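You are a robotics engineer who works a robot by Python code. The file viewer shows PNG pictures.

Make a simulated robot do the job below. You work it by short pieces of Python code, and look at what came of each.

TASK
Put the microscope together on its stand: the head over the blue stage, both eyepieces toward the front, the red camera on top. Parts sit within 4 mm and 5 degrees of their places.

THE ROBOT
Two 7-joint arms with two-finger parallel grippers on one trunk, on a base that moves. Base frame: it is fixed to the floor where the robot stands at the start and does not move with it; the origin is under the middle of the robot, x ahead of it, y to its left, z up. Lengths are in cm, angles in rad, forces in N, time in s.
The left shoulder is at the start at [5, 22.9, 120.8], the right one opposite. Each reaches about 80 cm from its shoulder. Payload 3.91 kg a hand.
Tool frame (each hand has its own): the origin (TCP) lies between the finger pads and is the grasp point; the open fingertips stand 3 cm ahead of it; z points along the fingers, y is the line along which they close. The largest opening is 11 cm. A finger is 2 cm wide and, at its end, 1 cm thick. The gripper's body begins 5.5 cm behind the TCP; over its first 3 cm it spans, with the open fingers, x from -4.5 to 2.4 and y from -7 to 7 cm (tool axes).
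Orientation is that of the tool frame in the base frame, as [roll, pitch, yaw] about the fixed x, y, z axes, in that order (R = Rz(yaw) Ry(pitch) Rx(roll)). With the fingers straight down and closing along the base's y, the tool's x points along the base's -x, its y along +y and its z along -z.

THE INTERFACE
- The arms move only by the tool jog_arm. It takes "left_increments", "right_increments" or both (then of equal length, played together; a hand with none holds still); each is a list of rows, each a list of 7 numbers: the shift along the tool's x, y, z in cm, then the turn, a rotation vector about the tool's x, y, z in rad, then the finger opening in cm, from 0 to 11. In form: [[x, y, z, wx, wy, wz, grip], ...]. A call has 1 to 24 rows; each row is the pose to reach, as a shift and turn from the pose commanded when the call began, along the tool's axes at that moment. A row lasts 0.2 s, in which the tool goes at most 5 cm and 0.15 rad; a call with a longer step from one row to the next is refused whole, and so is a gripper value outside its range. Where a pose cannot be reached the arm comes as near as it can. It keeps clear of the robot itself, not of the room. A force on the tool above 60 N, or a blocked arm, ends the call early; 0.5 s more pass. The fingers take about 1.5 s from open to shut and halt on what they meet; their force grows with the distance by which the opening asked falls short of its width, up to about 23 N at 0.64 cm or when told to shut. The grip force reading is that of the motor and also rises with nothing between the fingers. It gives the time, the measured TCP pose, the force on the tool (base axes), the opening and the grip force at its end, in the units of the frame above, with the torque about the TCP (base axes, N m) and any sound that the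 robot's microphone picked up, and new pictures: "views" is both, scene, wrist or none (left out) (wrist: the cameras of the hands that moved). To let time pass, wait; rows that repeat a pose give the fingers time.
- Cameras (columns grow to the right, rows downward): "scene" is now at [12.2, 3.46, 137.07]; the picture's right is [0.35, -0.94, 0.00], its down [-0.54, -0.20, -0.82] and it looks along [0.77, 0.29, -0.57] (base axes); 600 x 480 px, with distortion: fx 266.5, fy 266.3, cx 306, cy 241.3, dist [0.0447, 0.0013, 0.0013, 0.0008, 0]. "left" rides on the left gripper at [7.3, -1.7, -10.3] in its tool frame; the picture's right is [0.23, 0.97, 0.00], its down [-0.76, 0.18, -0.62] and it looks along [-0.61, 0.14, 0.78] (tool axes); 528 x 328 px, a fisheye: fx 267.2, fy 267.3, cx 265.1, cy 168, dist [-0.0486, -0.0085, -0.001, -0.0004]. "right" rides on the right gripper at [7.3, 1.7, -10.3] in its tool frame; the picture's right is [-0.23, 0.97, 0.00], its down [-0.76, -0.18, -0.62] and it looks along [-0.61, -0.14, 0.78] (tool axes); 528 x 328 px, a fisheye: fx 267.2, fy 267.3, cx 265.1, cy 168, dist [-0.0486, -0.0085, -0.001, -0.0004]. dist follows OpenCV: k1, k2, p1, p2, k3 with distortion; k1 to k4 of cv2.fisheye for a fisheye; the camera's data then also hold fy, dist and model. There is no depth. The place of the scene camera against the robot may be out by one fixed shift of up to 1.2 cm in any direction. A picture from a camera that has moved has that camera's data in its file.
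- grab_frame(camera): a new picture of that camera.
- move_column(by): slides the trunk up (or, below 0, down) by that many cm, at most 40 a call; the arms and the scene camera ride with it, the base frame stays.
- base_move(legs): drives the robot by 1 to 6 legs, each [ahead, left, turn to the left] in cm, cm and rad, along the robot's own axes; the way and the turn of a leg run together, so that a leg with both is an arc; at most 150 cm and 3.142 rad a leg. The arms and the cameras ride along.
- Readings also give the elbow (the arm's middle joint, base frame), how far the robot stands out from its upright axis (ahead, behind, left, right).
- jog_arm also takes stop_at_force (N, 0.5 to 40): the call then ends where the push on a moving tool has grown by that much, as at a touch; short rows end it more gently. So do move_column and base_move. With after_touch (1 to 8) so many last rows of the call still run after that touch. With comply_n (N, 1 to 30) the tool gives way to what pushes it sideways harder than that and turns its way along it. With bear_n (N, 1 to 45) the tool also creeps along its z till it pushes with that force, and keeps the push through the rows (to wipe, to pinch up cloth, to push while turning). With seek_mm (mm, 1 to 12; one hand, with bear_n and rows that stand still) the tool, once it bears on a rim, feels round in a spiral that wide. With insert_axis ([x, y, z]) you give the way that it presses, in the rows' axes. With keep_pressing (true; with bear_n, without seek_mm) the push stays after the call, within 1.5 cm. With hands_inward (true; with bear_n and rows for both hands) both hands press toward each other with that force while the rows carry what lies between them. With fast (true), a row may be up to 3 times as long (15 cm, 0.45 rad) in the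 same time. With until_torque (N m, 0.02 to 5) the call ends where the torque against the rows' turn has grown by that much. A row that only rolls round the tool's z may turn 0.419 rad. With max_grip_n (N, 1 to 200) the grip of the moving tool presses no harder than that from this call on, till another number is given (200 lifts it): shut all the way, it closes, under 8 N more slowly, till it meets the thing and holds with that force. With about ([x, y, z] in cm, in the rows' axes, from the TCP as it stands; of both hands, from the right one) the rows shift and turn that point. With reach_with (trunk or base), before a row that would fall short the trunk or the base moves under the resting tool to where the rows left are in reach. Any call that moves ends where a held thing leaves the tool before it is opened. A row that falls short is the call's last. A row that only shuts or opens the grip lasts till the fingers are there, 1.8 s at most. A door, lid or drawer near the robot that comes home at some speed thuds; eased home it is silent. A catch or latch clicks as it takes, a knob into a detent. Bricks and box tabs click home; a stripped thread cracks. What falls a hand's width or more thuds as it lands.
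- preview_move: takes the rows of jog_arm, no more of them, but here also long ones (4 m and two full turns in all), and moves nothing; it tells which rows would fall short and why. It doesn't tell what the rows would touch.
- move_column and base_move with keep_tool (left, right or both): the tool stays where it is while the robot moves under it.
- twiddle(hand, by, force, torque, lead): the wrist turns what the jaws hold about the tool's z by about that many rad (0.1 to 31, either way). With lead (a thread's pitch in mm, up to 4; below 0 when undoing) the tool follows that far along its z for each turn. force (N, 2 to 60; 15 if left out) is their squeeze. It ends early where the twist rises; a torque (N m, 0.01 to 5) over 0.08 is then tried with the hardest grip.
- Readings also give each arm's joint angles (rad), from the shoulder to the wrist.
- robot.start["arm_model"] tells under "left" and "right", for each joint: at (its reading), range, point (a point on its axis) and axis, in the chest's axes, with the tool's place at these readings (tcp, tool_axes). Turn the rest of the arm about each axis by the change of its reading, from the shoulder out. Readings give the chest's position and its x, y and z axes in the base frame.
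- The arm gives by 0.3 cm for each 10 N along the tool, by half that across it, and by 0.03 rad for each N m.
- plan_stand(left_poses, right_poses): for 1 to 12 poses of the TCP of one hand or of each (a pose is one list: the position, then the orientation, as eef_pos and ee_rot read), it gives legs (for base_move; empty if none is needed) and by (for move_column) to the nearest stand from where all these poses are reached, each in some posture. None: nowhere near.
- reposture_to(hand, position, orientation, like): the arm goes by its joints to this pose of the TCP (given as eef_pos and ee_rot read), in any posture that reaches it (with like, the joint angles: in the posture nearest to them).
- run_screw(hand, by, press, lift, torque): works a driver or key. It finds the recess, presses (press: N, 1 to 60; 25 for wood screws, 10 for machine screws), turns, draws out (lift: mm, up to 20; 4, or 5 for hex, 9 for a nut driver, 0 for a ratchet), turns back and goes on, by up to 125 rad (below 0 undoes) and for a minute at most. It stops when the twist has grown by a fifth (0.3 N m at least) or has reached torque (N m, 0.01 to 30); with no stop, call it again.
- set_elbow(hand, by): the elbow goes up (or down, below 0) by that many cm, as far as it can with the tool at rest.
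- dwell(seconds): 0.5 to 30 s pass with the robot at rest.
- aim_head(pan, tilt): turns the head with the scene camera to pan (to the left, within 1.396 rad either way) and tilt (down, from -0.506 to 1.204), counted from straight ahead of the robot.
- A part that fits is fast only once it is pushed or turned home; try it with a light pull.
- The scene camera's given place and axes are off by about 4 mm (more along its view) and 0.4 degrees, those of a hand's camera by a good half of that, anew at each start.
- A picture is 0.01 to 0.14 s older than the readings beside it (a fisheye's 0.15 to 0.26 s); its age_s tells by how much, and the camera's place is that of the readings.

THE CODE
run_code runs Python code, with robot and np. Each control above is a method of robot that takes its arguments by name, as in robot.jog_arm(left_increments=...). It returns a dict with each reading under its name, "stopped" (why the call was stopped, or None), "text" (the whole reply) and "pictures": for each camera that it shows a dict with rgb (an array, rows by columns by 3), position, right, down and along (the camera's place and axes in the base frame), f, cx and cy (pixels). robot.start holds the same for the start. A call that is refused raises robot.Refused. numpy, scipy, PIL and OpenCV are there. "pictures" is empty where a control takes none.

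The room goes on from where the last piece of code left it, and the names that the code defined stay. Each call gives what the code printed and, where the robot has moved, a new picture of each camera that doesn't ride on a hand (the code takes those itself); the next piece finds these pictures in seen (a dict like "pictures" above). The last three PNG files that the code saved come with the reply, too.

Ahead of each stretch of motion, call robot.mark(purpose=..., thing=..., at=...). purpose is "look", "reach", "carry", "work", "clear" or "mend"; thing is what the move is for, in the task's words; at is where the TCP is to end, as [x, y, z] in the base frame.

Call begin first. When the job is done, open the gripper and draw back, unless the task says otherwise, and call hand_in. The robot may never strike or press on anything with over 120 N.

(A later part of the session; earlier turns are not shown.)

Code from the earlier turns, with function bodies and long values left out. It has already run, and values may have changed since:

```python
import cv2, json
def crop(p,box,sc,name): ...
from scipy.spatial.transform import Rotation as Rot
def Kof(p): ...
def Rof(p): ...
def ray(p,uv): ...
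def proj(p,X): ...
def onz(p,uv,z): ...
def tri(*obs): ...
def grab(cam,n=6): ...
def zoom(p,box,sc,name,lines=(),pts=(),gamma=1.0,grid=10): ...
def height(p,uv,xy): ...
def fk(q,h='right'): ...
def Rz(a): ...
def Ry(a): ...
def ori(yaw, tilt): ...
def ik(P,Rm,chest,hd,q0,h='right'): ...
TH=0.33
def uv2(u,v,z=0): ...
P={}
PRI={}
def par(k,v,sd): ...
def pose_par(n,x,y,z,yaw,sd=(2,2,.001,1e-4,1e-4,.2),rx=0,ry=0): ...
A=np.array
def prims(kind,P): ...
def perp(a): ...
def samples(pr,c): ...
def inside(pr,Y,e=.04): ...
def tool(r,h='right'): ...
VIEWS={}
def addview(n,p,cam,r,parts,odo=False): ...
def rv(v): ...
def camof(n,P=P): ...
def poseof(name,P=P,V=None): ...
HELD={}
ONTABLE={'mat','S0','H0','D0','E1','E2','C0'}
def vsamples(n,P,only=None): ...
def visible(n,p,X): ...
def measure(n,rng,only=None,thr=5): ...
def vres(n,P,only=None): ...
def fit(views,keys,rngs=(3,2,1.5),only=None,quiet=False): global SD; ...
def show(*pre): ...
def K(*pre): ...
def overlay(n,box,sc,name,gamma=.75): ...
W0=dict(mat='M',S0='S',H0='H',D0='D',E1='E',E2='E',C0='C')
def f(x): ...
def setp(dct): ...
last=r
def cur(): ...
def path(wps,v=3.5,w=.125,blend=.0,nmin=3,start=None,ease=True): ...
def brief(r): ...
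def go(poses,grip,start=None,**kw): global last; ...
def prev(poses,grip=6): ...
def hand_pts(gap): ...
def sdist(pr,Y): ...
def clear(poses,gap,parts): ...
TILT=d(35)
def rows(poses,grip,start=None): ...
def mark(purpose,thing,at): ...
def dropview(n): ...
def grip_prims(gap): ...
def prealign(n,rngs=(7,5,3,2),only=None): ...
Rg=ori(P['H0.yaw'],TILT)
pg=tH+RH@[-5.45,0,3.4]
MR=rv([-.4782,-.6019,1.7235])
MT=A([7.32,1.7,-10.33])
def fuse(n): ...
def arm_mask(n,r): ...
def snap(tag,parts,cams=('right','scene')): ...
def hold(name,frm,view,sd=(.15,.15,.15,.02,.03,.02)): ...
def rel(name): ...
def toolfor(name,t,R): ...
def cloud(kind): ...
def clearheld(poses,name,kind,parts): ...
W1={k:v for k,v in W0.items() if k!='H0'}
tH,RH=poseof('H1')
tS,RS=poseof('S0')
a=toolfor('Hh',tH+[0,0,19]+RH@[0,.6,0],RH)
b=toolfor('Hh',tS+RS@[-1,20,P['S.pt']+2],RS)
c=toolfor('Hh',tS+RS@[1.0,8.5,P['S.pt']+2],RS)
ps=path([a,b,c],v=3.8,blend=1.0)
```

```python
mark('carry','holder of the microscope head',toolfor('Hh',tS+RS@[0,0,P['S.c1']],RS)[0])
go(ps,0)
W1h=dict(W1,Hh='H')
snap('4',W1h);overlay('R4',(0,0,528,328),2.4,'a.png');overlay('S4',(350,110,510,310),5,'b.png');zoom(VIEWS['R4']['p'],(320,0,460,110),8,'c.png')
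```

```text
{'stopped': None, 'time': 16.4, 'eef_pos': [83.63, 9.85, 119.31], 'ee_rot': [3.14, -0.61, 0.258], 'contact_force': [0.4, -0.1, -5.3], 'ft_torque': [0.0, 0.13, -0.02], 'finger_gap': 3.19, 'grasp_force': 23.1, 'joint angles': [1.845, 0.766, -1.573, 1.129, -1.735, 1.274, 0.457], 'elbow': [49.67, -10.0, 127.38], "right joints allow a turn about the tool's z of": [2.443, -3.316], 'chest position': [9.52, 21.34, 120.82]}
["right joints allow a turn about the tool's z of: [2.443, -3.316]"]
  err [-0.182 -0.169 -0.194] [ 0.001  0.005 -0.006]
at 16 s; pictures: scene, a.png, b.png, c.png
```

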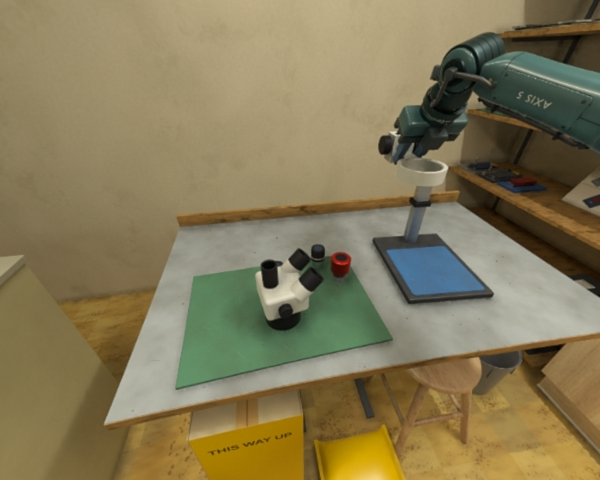

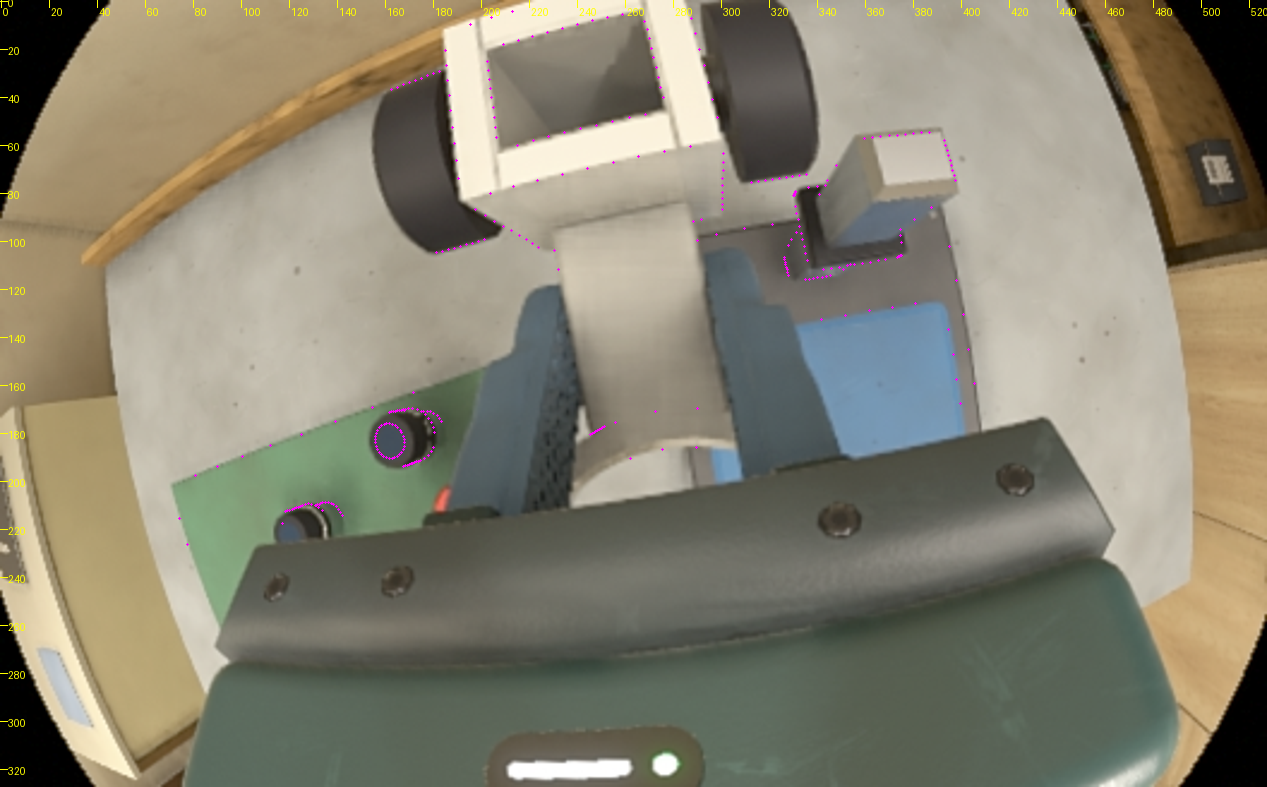

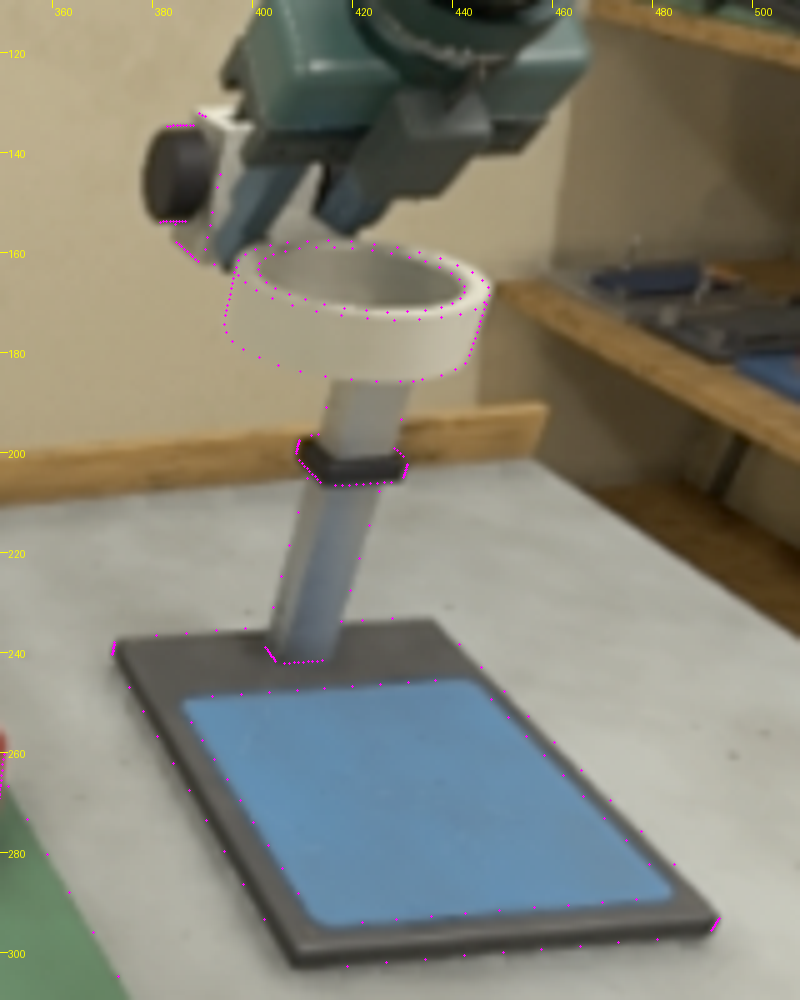

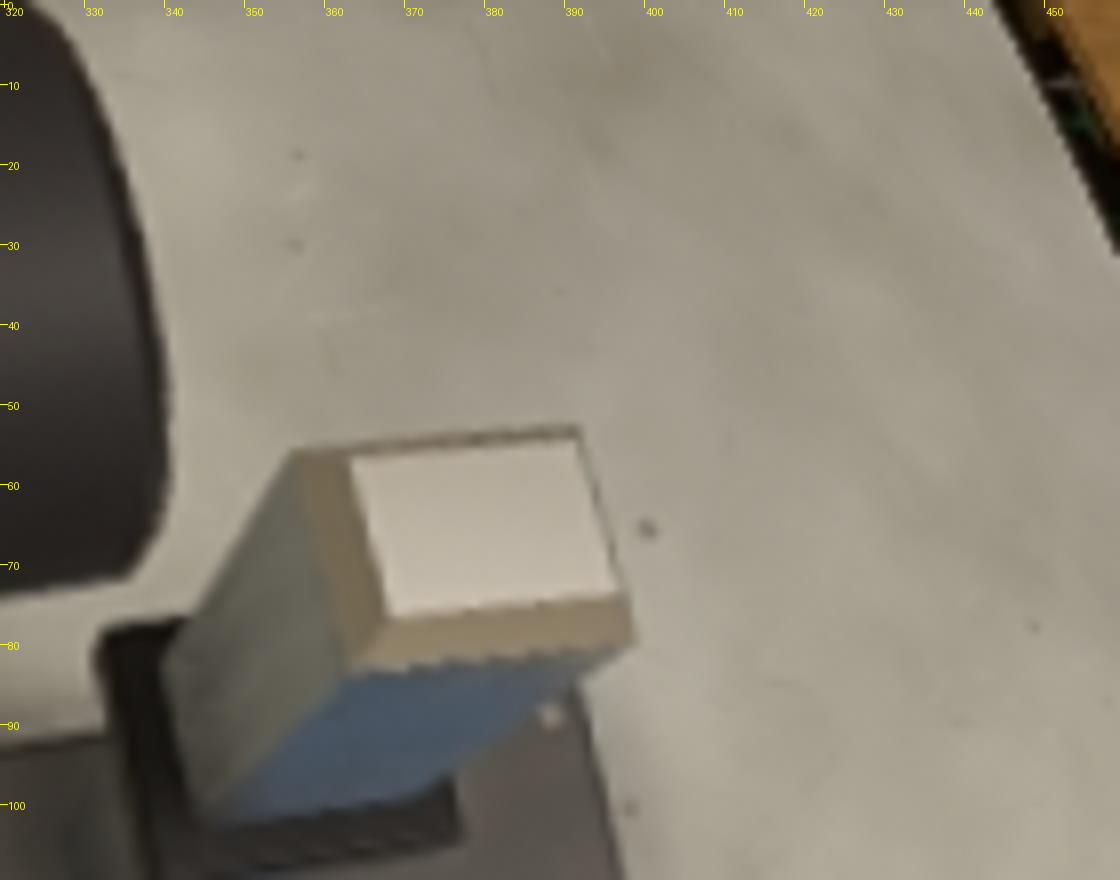

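```python
prims_old=prims
par('S.ch',.25,.1);par('S.cv',.4,.15);par('S.px',1.05,.1);par('S.py',1.45,.1);par('S.ox',0,.1);P['S.pt']=23.7
def prims(kind,P):
    o=prims_old(kind,P)
    if kind=='S':
        g=lambda k:P['S.'+k]
        o[2]=('box',A([-g('px'),-g('py'),g('c1')]),A([g('px'),g('py'),g('pt')-g('cv')]),0,True,'all')
        o.append(('box',A([-g('px'),-g('py'),g('sh')]),A([g('px'),g('py'),g('c0')]),0,True,'all'))
        o.append(('box',A([g('ch')-g('px'),g('ch')-g('py'),g('pt')-g('cv')]),A([g('px')-g('ch'),g('py')-g('ch'),g('pt')]),0,True,'top'))
    return o
def corner(sx,sy,top): return (lambda P:[sx*(P['S.px']-top*P['S.ch']),sy*(P['S.py']-top*P['S.ch']),P['S.pt']-(1-top)*P['S.cv']])
VIEWS['R4']['pts']=[('S0',corner(1,1,1),A([363.2,56.7]),.4),('S0',corner(1,-1,1),A([391.3,54.3]),.4),('S0',corner(-1,-1,1),A([396.6,73.4]),.4),('S0',corner(-1,1,1),A([367.9,76.8]),.4),
 ('S0',corner(1,1,0),A([356,55.7]),.5),('S0',corner(-1,1,0),A([362.5,83.6]),.5),('S0',corner(-1,-1,0),A([399,79.7]),.5)]
fit(list(VIEWS),list(P),rngs=(3,2,1.5,1.2))
show('scene','right','zt','mt','H','Hh','S','S0','vR4','vS4')
overlay('R4',(150,0,420,200),4.5,'a.png')
tS,RS=poseof('S0');t,R=poseof('Hh',P,VIEWS['R4']);print('holder in stand frame',RS.T@(t-tS),Rot.from_matrix(RS.T@R).as_rotvec())
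t,R=poseof('Hh',P,VIEWS['S4']);print('by reading',RS.T@(t-tS),Rot.from_matrix(RS.T@R).as_rotvec())
```

```text
rng 3 n 7365 med px 0.177
rng 2 n 7287 med px 0.165
rng 1.5 n 7174 med px 0.154
rng 1.2 n 7031 med px 0.147
scene t0=-0.426(0.170) r0=-0.002(0.001) t1=-0.059(0.251) r1=0.006(0.002) t2=0.580(0.244) r2=-0.001(0.001) s0=0.505(0.188) s1=0.444(0.176) s2=-0.190(0.307)
right t0=-0.087(0.040) r0=-0.001(0.001) t1=0.056(0.051) r1=0.000(0.001) t2=-0.109(0.108) r2=0.002(0.001)
zt zt=90.331(0.122)
mt mt=0.360(0.053)
H bx=1.900(0.010) by=2.375(0.007) bh=5.886(0.030) hx=1.135(0.008) hy=1.533(0.007) d=11.148(0.023) R=4.693(0.011) r=3.837(0.013) rh=2.434(0.029) nw=1.589(0.010) kr=2.050(0.007) k0=2.801(0.400) k1=4.400(0.400) kz=3.614(0.033)
Hh x=-0.010(0.049) y=-0.000(0.046) z=-0.007(0.110) rx=-0.001(0.005) ry=0.007(0.003) yaw=0.003(0.003)
S sf=21.901(0.047) sb=2.926(0.072) sw=9.894(0.026) sh=1.606(0.046) bf=20.772(0.056) bb=3.715(0.058) bw=8.529(0.030) px=1.097(0.010) py=1.491(0.011) pt=23.994(0.056) cx=1.754(0.021) cy=2.149(0.020) c0=13.452(0.056) c1=14.760(0.054) ch=0.347(0.012) cv=0.563(0.037) ox=0.000(0.100)
S0 x=90.460(0.071) y=2.869(0.054) yaw=0.253(0.002)
vR4 t0=0.011(0.044) r0=0.001(0.001) t1=0.030(0.038) r1=0.000(0.001) t2=-0.017(0.042) r2=0.000(0.001)
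vS4 t0=0.021(0.071) r0=0.000(0.001) t1=0.010(0.074) r1=-0.000(0.001) t2=0.008(0.069) r2=-0.000(0.001)
holder in stand frame [ 0.671  8.503 25.307] [0.003 0.013 0.002]
by reading [ 0.656  8.457 25.33 ] [0.001 0.012 0.001]
at 16 s; pictures: a.png
```

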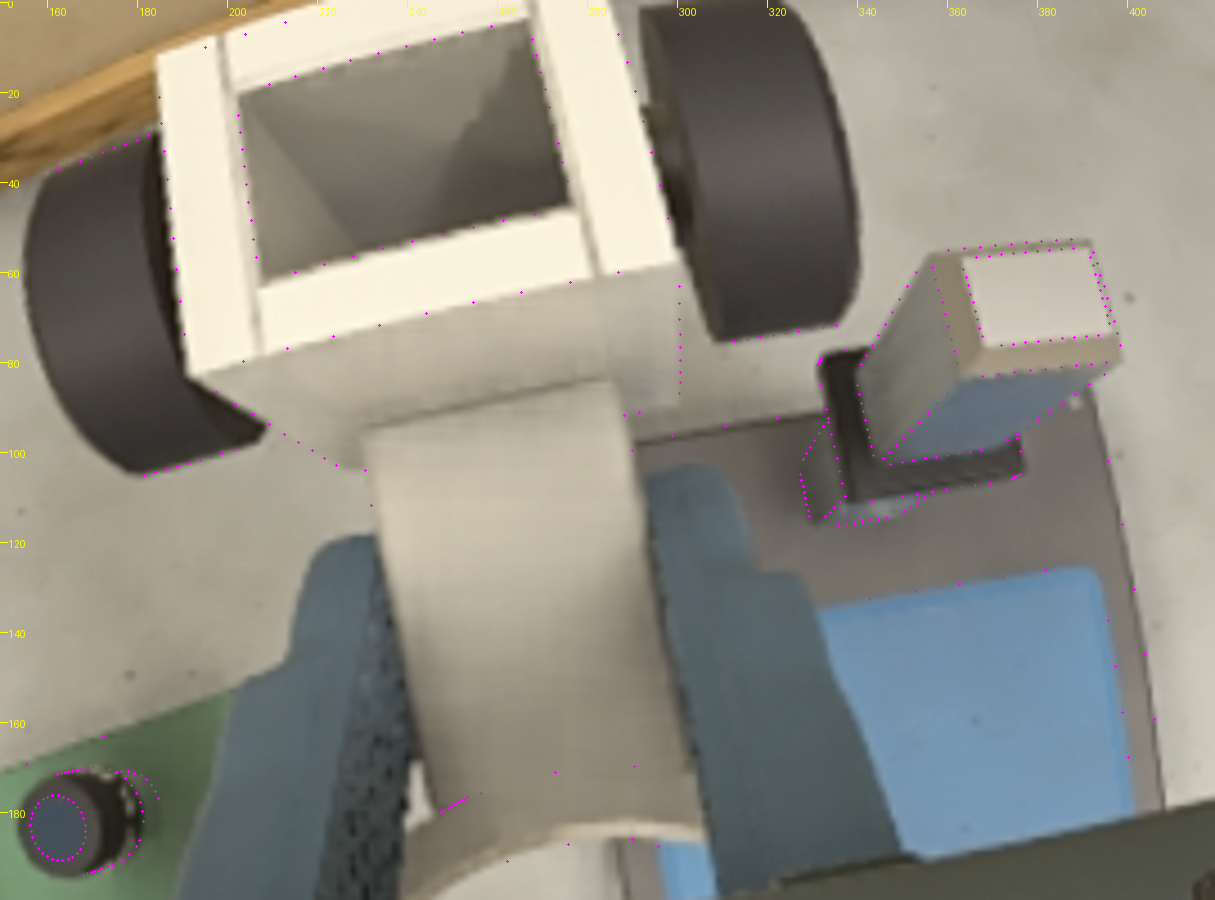

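```python
def best(n):
    V=VIEWS[n];tp,tR,_=V['tools']['right'];Q=rv([P[f'v{n}.r{i}'] for i in range(3)]);c=V['p']['position']
    return c+Q@(tp-c)+[P[f'v{n}.t{i}'] for i in range(3)],Q@tR
st=best('R4')
a=toolfor('Hh',tS+RS@[0,.8,P['S.pt']+1.1],RS);b=toolfor('Hh',tS+RS@[0,0,P['S.pt']+.6],RS)
ps=path([a,b],v=2.5,blend=.3,start=st);go(ps,0,st)
snap('5',W1h)
fit(list(VIEWS),list(P),rngs=(3,2,1.2),quiet=True);show('Hh','S0','vR5')
def where(name,ref,*vs):
    tS,RS=poseof(ref)
    for v in vs: t,R=poseof(name,P,VIEWS[v]);print(v,RS.T@(t-tS),Rot.from_matrix(RS.T@R).as_rotvec())
where('Hh','S0','R5','S5')
overlay('R5',(150,0,420,220),4,'a.png');overlay('S5',(380,100,520,260),6,'b.png')
```

```text
{'stopped': None, 'time': 17.6, 'eef_pos': [85.11, 1.43, 118.5], 'ee_rot': [3.141, -0.622, 0.261], 'contact_force': [0.2, -0.4, -5.6], 'ft_torque': [-0.04, 0.13, -0.02], 'finger_gap': 3.19, 'grasp_force': 23.1, 'joint angles': [1.838, 0.901, -1.578, 1.075, -1.677, 1.223, 0.262], 'elbow': [48.31, -14.03, 126.29], "right joints allow a turn about the tool's z of": [2.618, -3.142], 'chest position': [9.54, 21.33, 120.83]}
["right joints allow a turn about the tool's z of: [2.618, -3.142]"]
  err [ 0.047 -0.066 -0.004] [0.002 0.001 0.005]
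Hh x=-0.003(0.047) y=0.019(0.040) z=0.008(0.109) rx=0.003(0.003) ry=0.005(0.002) yaw=0.004(0.002)
S0 x=90.455(0.067) y=2.887(0.048) yaw=0.253(0.002)
vR5 t0=-0.004(0.045) r0=0.002(0.001) t1=0.023(0.045) r1=0.001(0.001) t2=0.031(0.045) r2=0.000(0.001)
R5 [ 0.065  0.005 24.621] [ 0.009 -0.001  0.005]
S5 [ 0.035 -0.042 24.591] [ 0.006 -0.002  0.005]
at 18 s; pictures: scene, a.png, b.png
```

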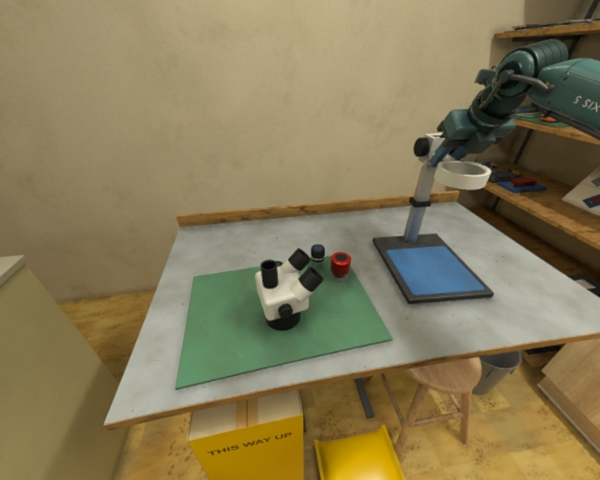

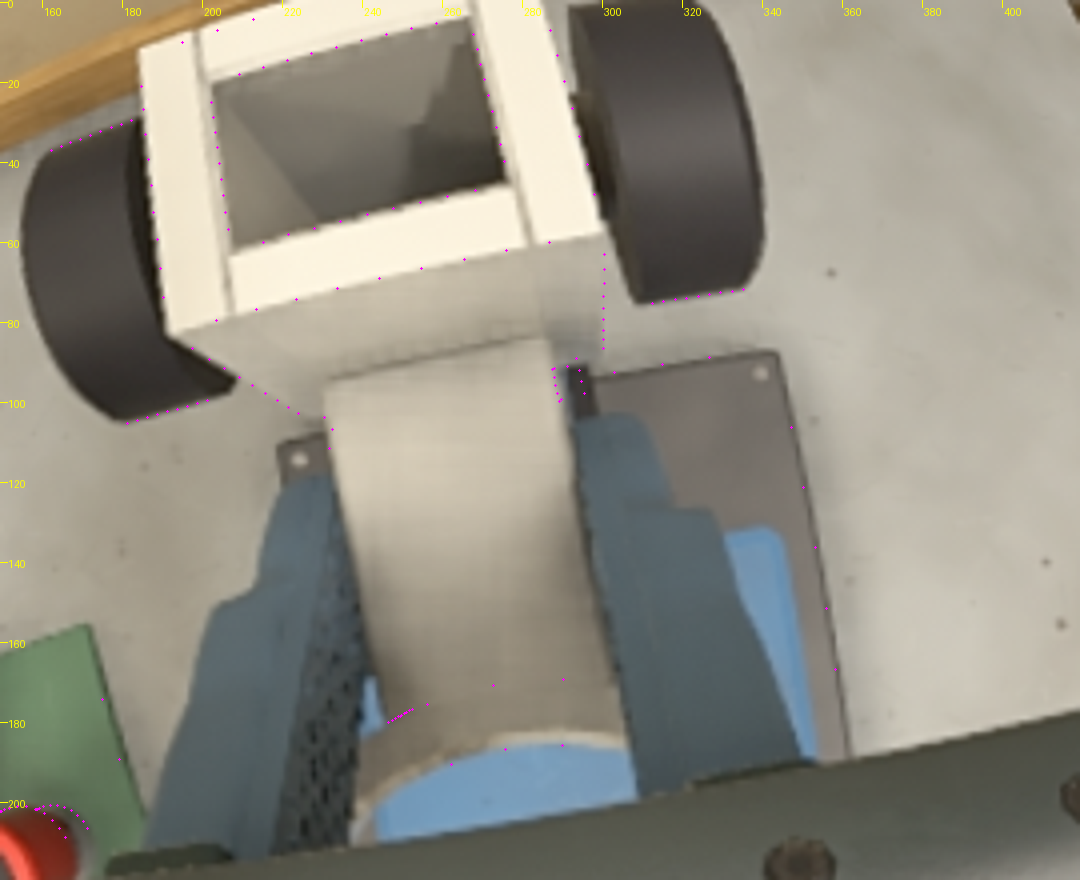

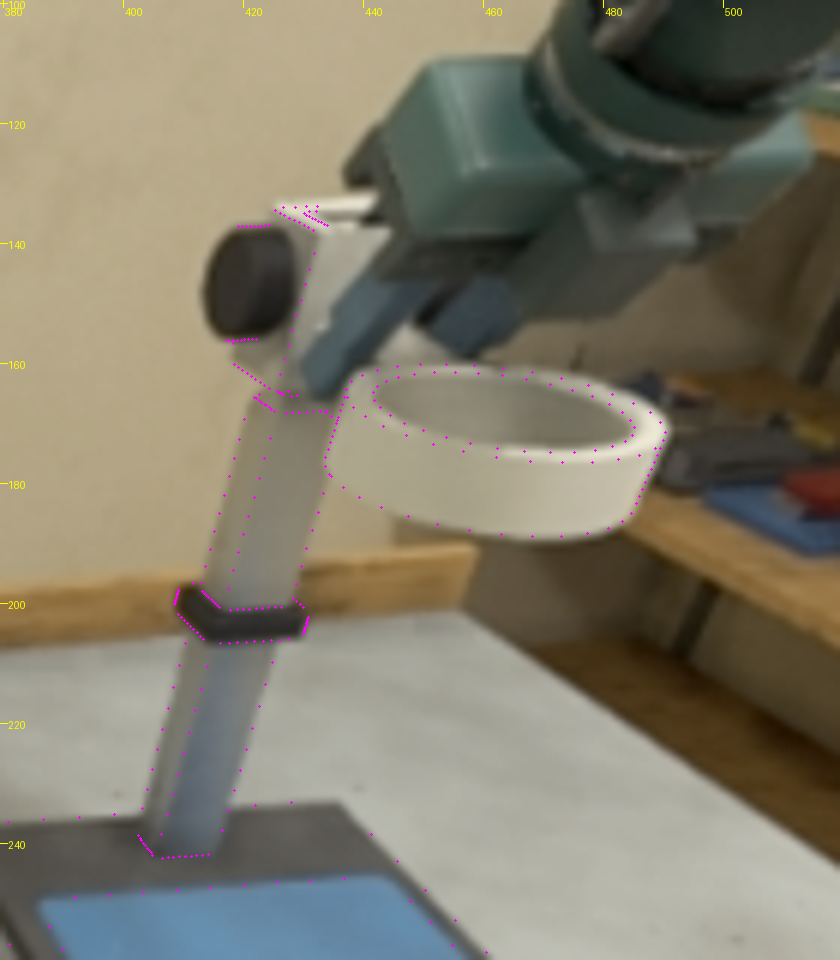

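```python
tS,RS=poseof('S0');st=best('R5')
a=toolfor('Hh',tS+RS@[0,0,P['S.pt']+.2],RS);b=toolfor('Hh',tS+RS@[0,0,P['S.c1']+.6],RS);c=toolfor('Hh',tS+RS@[0,0,P['S.c1']-.35],RS)
ps=path([a+(.35,),b+(.5,),c+(.3,)],start=st,ease=False);print(len(ps))
go(ps,0,st,stop_at_force=7)
snap('6',W1h);where('Hh','S0','R6','S6')
overlay('R6',(130,0,420,220),4,'a.png');overlay('S6',(380,120,520,280),6,'b.png')
```

```text
23
{'stopped': None, 'time': 22.4, 'eef_pos': [85.09, 1.54, 108.67], 'ee_rot': [3.133, -0.629, 0.258], 'contact_force': [-2.1, 1.6, -1.9], 'ft_torque': [0.15, 0.04, 0.04], 'finger_gap': 3.19, 'grasp_force': 23.5, 'joint angles': [1.66, 0.965, -1.611, 1.196, -1.754, 1.025, 0.363], 'elbow': [47.74, -15.47, 122.44], "right joints allow a turn about the tool's z of": [2.618, -3.316], 'chest position': [9.47, 21.36, 120.83]}
["right joints allow a turn about the tool's z of: [2.618, -3.316]"]
  err [0.03  0.027 0.355] [ 0.002 -0.009 -0.002]
R6 [ 0.04  -0.024 14.813] [-0.001 -0.01  -0.002]
S6 [ 0.068  0.004 14.8  ] [-0.    -0.009 -0.002]
at 22 s; pictures: scene, a.png, b.png
```

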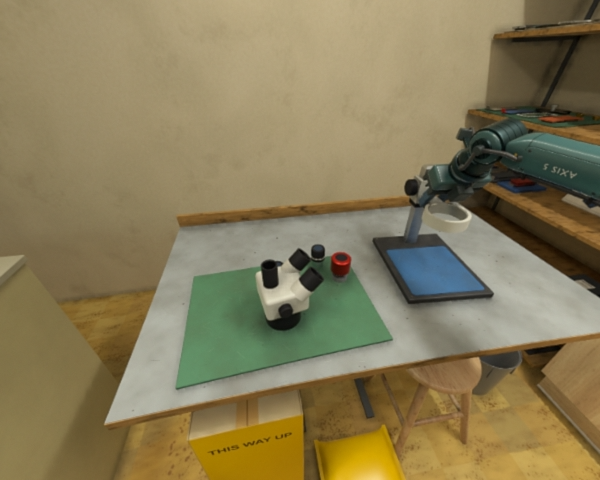

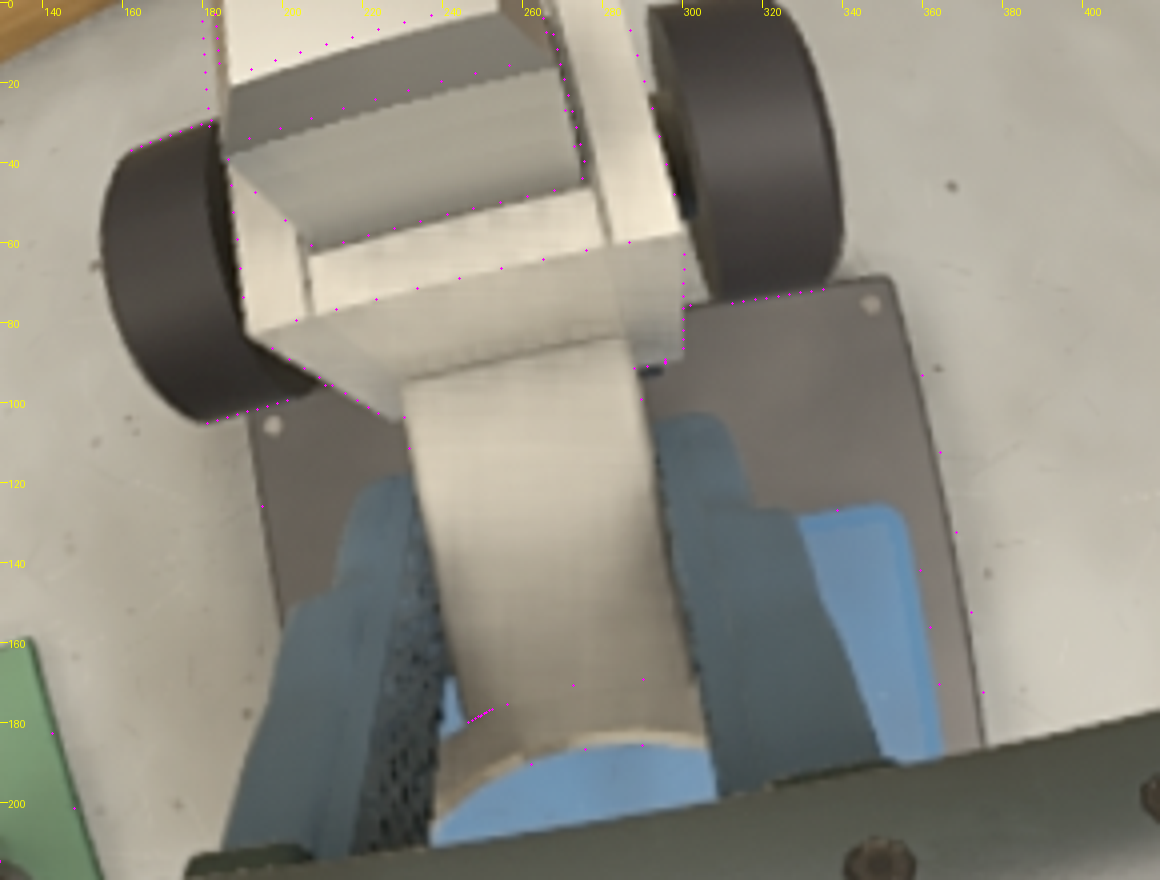

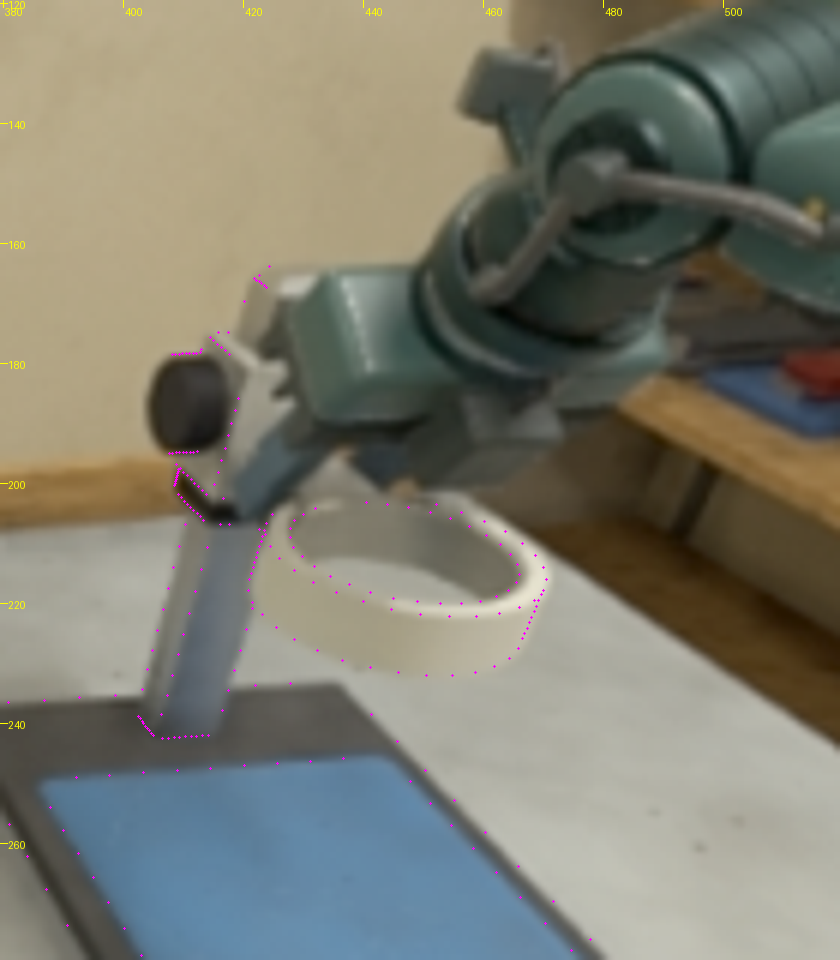

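```python
p0,R0c=cur()
mark('work','holder of the microscope head',p0)
go([(p0-[0,0,h],R0c) for h in(.2,.4,.55)],0,stop_at_force=9)
snap('7',W1h);fit(list(VIEWS),list(P),rngs=(2,1.2),quiet=True);where('Hh','S0','R6','R7','S7');show('S','S0','D','D0','zt','mt','right')
tS,RS=poseof('S0');tD,RD=poseof('D0')
pose_par('H2',tS[0],tS[1],tS[2]+P['S.c1'],P['S0.yaw'],sd=(.15,.15,.2,.015,.015,.02),ry=-.01)
W2=dict(W1,H2='H')
Rg=ori(P['D0.yaw']-np.pi/2,0);pg=tD+[0,0,10.0]
clear([(pg+[0,0,h],Rg) for h in(0,1,2,3,4,6,8)],10,W2)
p0,R0c=cur();ring=tS+RS@[-P['H.d'],0,P['S.c1']+P['H.rh']];Rp=ori(P['S0.yaw']-np.pi/2,0)
prev([(p0+[-3,0,6],R0c),(pg+[0,0,10],Rg),(pg,Rg),(pg+[0,0,18],Rg),(ring+[0,0,11.2],Rp),(ring+[0,0,4.5],Rp)])
for dz in (0,4,7): print(ik(ring+[0,0,11.2],Rp,A(last['chest position'])+[0,0,dz],TH,A([1.8,.7,-1.57,.7,-1.6,1.7,1.8])))
```

```text
{'stopped': "stopped in row 3 (right hand): the force on the tool changed by as much as was asked; the commanded pose now lies on the row's line, as far along as the tool got", 'time': 23.8, 'eef_pos': [85.08, 1.53, 108.65], 'ee_rot': [3.14, -0.635, 0.253], 'contact_force': [-1.5, 1.6, -2.3], 'ft_torque': [0.1, 0.03, 0.05], 'finger_gap': 3.19, 'grasp_force': 23.5, 'joint angles': [1.656, 0.969, -1.606, 1.199, -1.754, 1.021, 0.365], 'elbow': [47.36, -15.86, 122.54], "right joints allow a turn about the tool's z of": [2.618, -3.316], 'chest position': [9.48, 21.36, 120.82]}
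["right joints allow a turn about the tool's z of: [2.618, -3.316]", "stopped in row 3 (right hand): the force on the tool changed by as much as was asked; the commanded pose now lies on the row's line, as far along as the tool got"]
  err [-0.01 -0.01  0.53] [ 0.007 -0.004 -0.001]
R6 [ 0.031 -0.076 14.836] [-0.004 -0.01   0.   ]
R7 [ 0.034 -0.035 14.812] [-0.    -0.015  0.   ]
S7 [ 0.06  -0.008 14.813] [ 0.002 -0.015 -0.002]
S sf=21.888(0.034) sb=2.940(0.043) sw=9.889(0.018) sh=1.604(0.035) bf=20.760(0.042) bb=3.698(0.045) bw=8.523(0.022) px=1.098(0.009) py=1.498(0.008) pt=23.981(0.045) cx=1.759(0.020) cy=2.150(0.018) c0=13.441(0.044) c1=14.753(0.044) ch=0.345(0.008) cv=0.589(0.019) ox=0.000(0.100)
S0 x=90.466(0.053) y=2.905(0.041) yaw=0.253(0.002)
D fr=3.654(0.015) fh=5.150(0.048) xf=4.176(0.033) xb=4.241(0.023) by=4.615(0.013) bt=10.341(0.028) px=2.043(0.021) pr=1.426(0.008) pi=1.253(0.011) pt=15.032(0.027) ex=6.048(0.022) ey=3.096(0.008) ez=12.757(0.024) er=1.780(0.006) ei=1.575(0.017) el=2.972(0.011) kx=0.853(0.021) kz=7.759(0.025) kr=1.252(0.006) ky=5.643(0.014) rr=0.779(0.066) ea=0.815(0.004)
D0 x=59.555(0.043) y=34.081(0.036) yaw=2.074(0.001)
zt zt=90.348(0.115)
mt mt=0.370(0.041)
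right t0=-0.094(0.036) r0=-0.002(0.001) t1=0.047(0.050) r1=0.001(0.001) t2=-0.143(0.106) r2=0.001(0.001)
clearance body,fingers {'S0': [25.37, 22.76], 'D0': [0.47, 0.32], 'E1': [14.7, 12.36], 'E2': [11.64, 8.14], 'C0': [12.81, 9.73], 'H2': [28.25, 28.15], 'mat': 7.0}
every row is in reach
(array([ 1.875,  0.544, -1.584,  0.422, -1.597,  1.868,  1.522]), np.float64(0.00033562189652881584))
(array([ 1.806,  0.635, -1.575,  0.596, -1.576,  1.803,  1.609]), np.float64(0.00010256175663071661))
(array([ 1.753,  0.676, -1.575,  0.672, -1.568,  1.75 ,  1.645]), np.float64(4.668763054665839e-05))
at 24 s; pictures: scene
```

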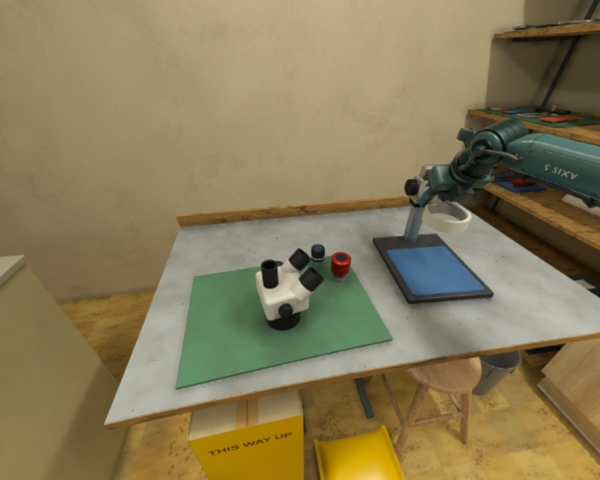

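```python
p0,R0c=cur()
up=p0+RS@[-2.5,0,5.5]
ps=path([(up,R0c,2.5),(pg+[3,-4,12.5],Rg),(pg+[0,0,9.5],Rg,2.5)],v=4,blend=.7);print(len(ps))
gs=np.interp(np.arange(len(ps)),[0,3,len(ps)-4],[5.2,5.5,10])
clear(ps[:5],6.,W2);clear(ps[5:],10,W2)
mark('clear','holder of the microscope head',up)
go([(p0,R0c)],5.0)
mark('reach','microscope head',pg)
go(ps,gs)
snap('8',W2);fit(list(VIEWS),list(P),rngs=(3,2,1.2),quiet=True);show('D','D0','H2','vR8','right')
overlay('R8',(100,0,460,240),3.4,'a.png');overlay('S8',(230,130,520,350),4,'b.png')
```

```text
15
clearance body,fingers {'S0': [6.57, 2.81], 'D0': [22.72, 22.9], 'E1': [25.95, 21.02], 'E2': [31.61, 29.3], 'C0': [20.94, 16.95], 'H2': [4.07, 1.34], 'mat': 16.04}
clearance body,fingers {'S0': [12.74, 9.29], 'D0': [9.97, 2.07], 'E1': [22.24, 15.94], 'E2': [20.23, 13.55], 'C0': [20.83, 13.53], 'H2': [10.27, 3.38], 'mat': 16.5}
{'stopped': None, 'time': 25.1, 'eef_pos': [85.13, 1.35, 108.52], 'ee_rot': [3.128, -0.624, 0.26], 'contact_force': [0.0, -0.5, 0.0], 'mean force': [-0.24, 0.14, -0.24], 'ft_torque': [0.02, -0.04, 0.02], 'finger_gap': 4.99, 'grasp_force': 0.1, 'joint angles': [1.656, 0.962, -1.609, 1.189, -1.756, 1.03, 0.358], 'elbow': [47.58, -15.4, 122.54], "right joints allow a turn about the tool's z of": [2.618, -3.316], 'chest position': [9.47, 21.35, 120.83]}
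["right joints allow a turn about the tool's z of: [2.618, -3.316]"]
  err [ 0.05 -0.18 -0.13] [-0.012  0.008 -0.   ]
{'stopped': None, 'time': 28.5, 'eef_pos': [59.47, 34.3, 110.16], 'ee_rot': [-3.141, 0.0, 0.502], 'contact_force': [0.0, -0.3, -0.4], 'ft_torque': [0.01, 0.02, -0.01], 'finger_gap': 10.03, 'grasp_force': 0.0, 'joint angles': [1.765, 0.264, -1.593, 1.306, -1.398, 1.646, 0.876], 'elbow': [51.87, 5.26, 126.72], "right joints allow a turn about the tool's z of": [2.094, -3.84], 'chest position': [9.47, 21.35, 120.82]}
["right joints allow a turn about the tool's z of: [2.094, -3.84]"]
  err [-0.085  0.219 -0.058] [ 0.001  0.    -0.001]
D fr=3.648(0.015) fh=5.139(0.040) xf=4.186(0.028) xb=4.241(0.022) by=4.606(0.011) bt=10.368(0.026) px=2.040(0.020) pr=1.442(0.006) pi=1.252(0.009) pt=15.042(0.026) ex=6.050(0.021) ey=3.098(0.007) ez=12.774(0.023) er=1.789(0.005) ei=1.612(0.015) el=2.977(0.010) kx=0.850(0.019) kz=7.768(0.023) kr=1.254(0.006) ky=5.635(0.011) rr=0.799(0.046) ea=0.819(0.004)
D0 x=59.523(0.035) y=34.083(0.034) yaw=2.073(0.001)
H2 x=90.467(0.142) y=2.896(0.126) z=105.114(0.158) rx=0.001(0.015) ry=-0.009(0.011) yaw=0.254(0.014)
vR8 t0=0.042(0.041) r0=-0.001(0.001) t1=-0.023(0.033) r1=-0.002(0.001) t2=-0.026(0.030) r2=0.001(0.001)
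right t0=-0.093(0.033) r0=-0.002(0.001) t1=0.076(0.042) r1=0.001(0.001) t2=-0.241(0.072) r2=0.001(0.001)
at 28 s; pictures: scene, a.png, b.png
```

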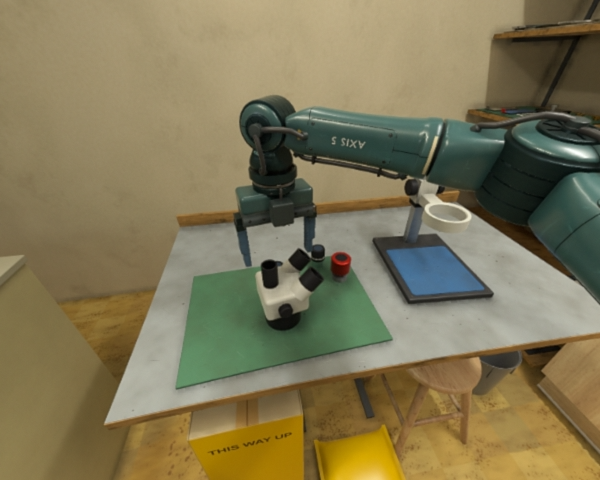

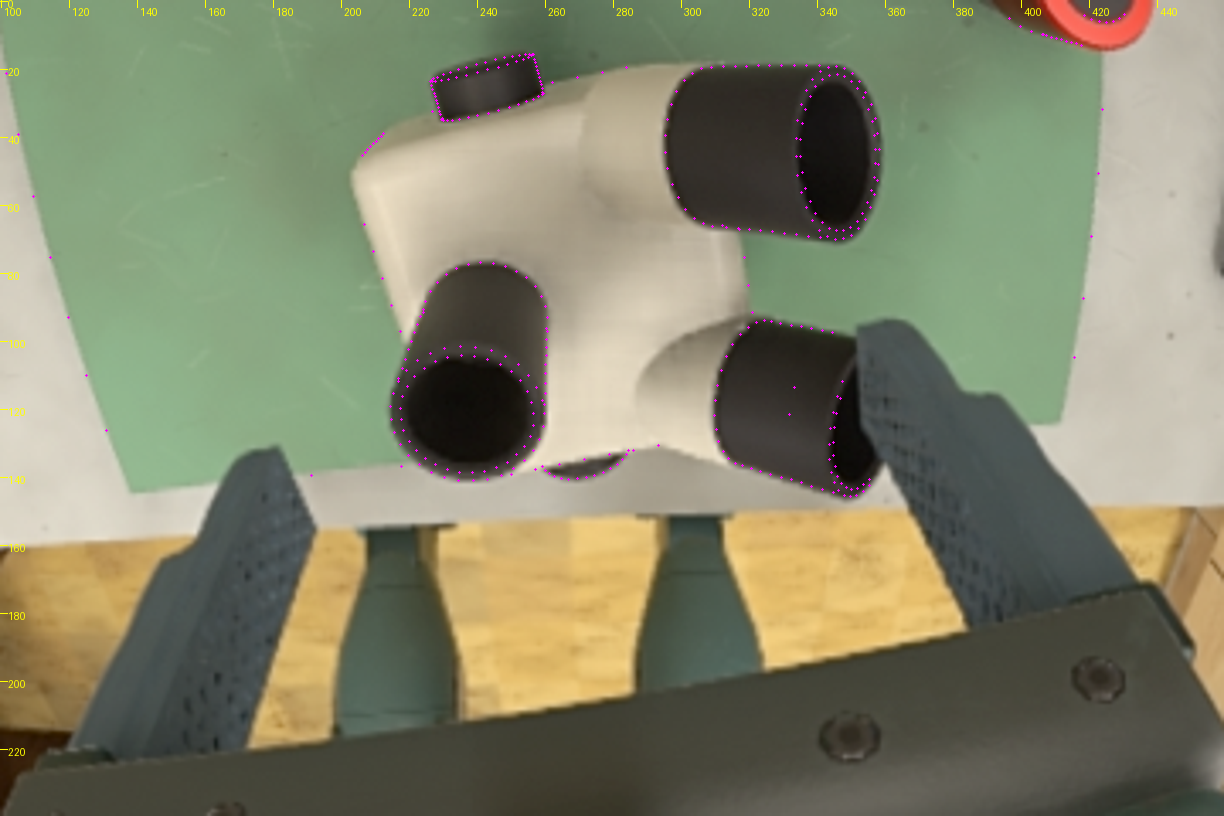

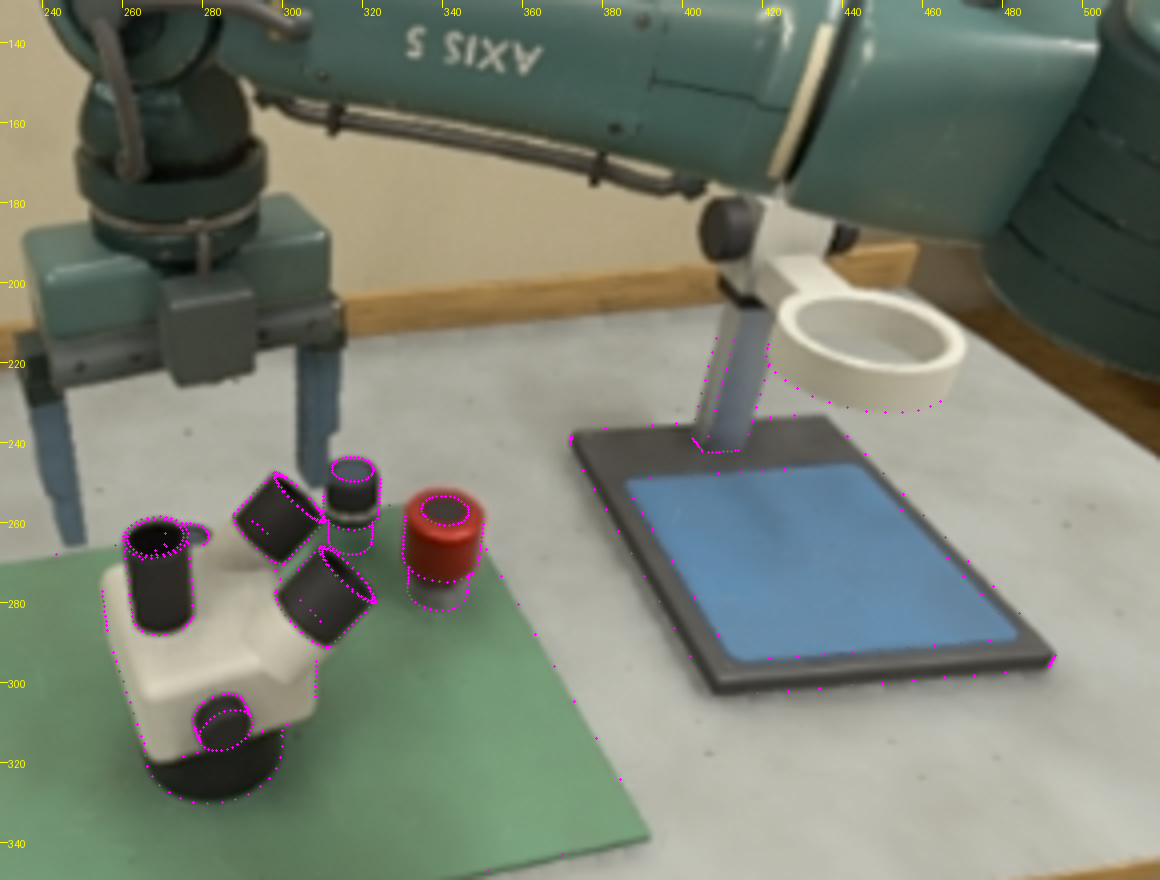

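```python
VIEWS['S8']['mask']=[[(230,100),(230,150),(405,181),(440,180),(476,192),(476,202),(520,228),(599,300),(599,100)]]
par('D.es',0,.05);par('D.ei',1.5,.001);par('D.pi',1.17,.001)
prims_old2=prims
def tubeaxis(P,sg):
    a=A([-np.sin(P['D.ea']),sg*P['D.es'],np.cos(P['D.ea'])]);return A([-P['D.ex'],sg*P['D.ey'],P['D.ez']]),a/np.linalg.norm(a)
def prims(kind,P):
    o=prims_old2(kind,P)
    if kind=='D':
        for sg,i in((1,3),(-1,6)):
            m,a=tubeaxis(P,sg);o[i]=('cyl',m-a*P['D.el'],a,P['D.er'],P['D.el'],'01s',1.2,True);o[i+1]=('cyl',m-a*6.2,a,P['D.er'],6.4-P['D.el'],'s',0,True)
        o[2]=o[2][:5]+('01s',.9,True)
    return o
fit(list(VIEWS),list(P),rngs=(2,1.5,1.2));show('D','D0','H2','right')
st=best('R8');c=camof('R8');tD,RD=poseof('D0')
for uv,sg in(((181,131),-1),((192.5,154),-1),((352,96),1),((353,122),1)):
    o=st[1].T@(c['position']-st[0]);dd=st[1].T@ray(c,uv);print('tip corner in tool',o+dd*(sg*5.01-o[1])/dd[1])
print('tcp in head',RD.T@(st[0]-tD))
overlay('R8',(190,0,380,160),6,'a.png',gamma=.55)
```

```text
rng 2 n 11956 med px 0.164
rng 1.5 n 11764 med px 0.156
rng 1.2 n 11520 med px 0.149
D fr=3.652(0.015) fh=5.132(0.040) xf=4.193(0.028) xb=4.243(0.022) by=4.607(0.011) bt=10.385(0.026) px=2.035(0.020) pr=1.452(0.006) pt=14.991(0.029) ex=6.059(0.022) ey=3.085(0.010) ez=12.762(0.023) er=1.793(0.005) el=2.975(0.012) kx=0.848(0.019) kz=7.776(0.023) kr=1.256(0.006) ky=5.629(0.012) rr=0.817(0.047) ea=0.830(0.004) es=-0.008(0.004)
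D0 x=59.524(0.035) y=34.092(0.034) yaw=2.073(0.001)
H2 x=90.451(0.129) y=2.842(0.074) z=105.202(0.094) rx=-0.001(0.007) ry=-0.013(0.005) yaw=0.251(0.006)
right t0=-0.100(0.033) r0=-0.002(0.001) t1=0.069(0.042) r1=0.001(0.001) t2=-0.232(0.071) r2=0.001(0.001)
tip corner in tool [ 0.993 -5.01   2.72 ]
tip corner in tool [-0.847 -5.01   2.846]
tip corner in tool [1.137 5.01  2.382]
tip corner in tool [-0.64   5.01   2.585]
tcp in head [ 0.095 -0.077 19.315]
at 28 s; pictures: a.png
```

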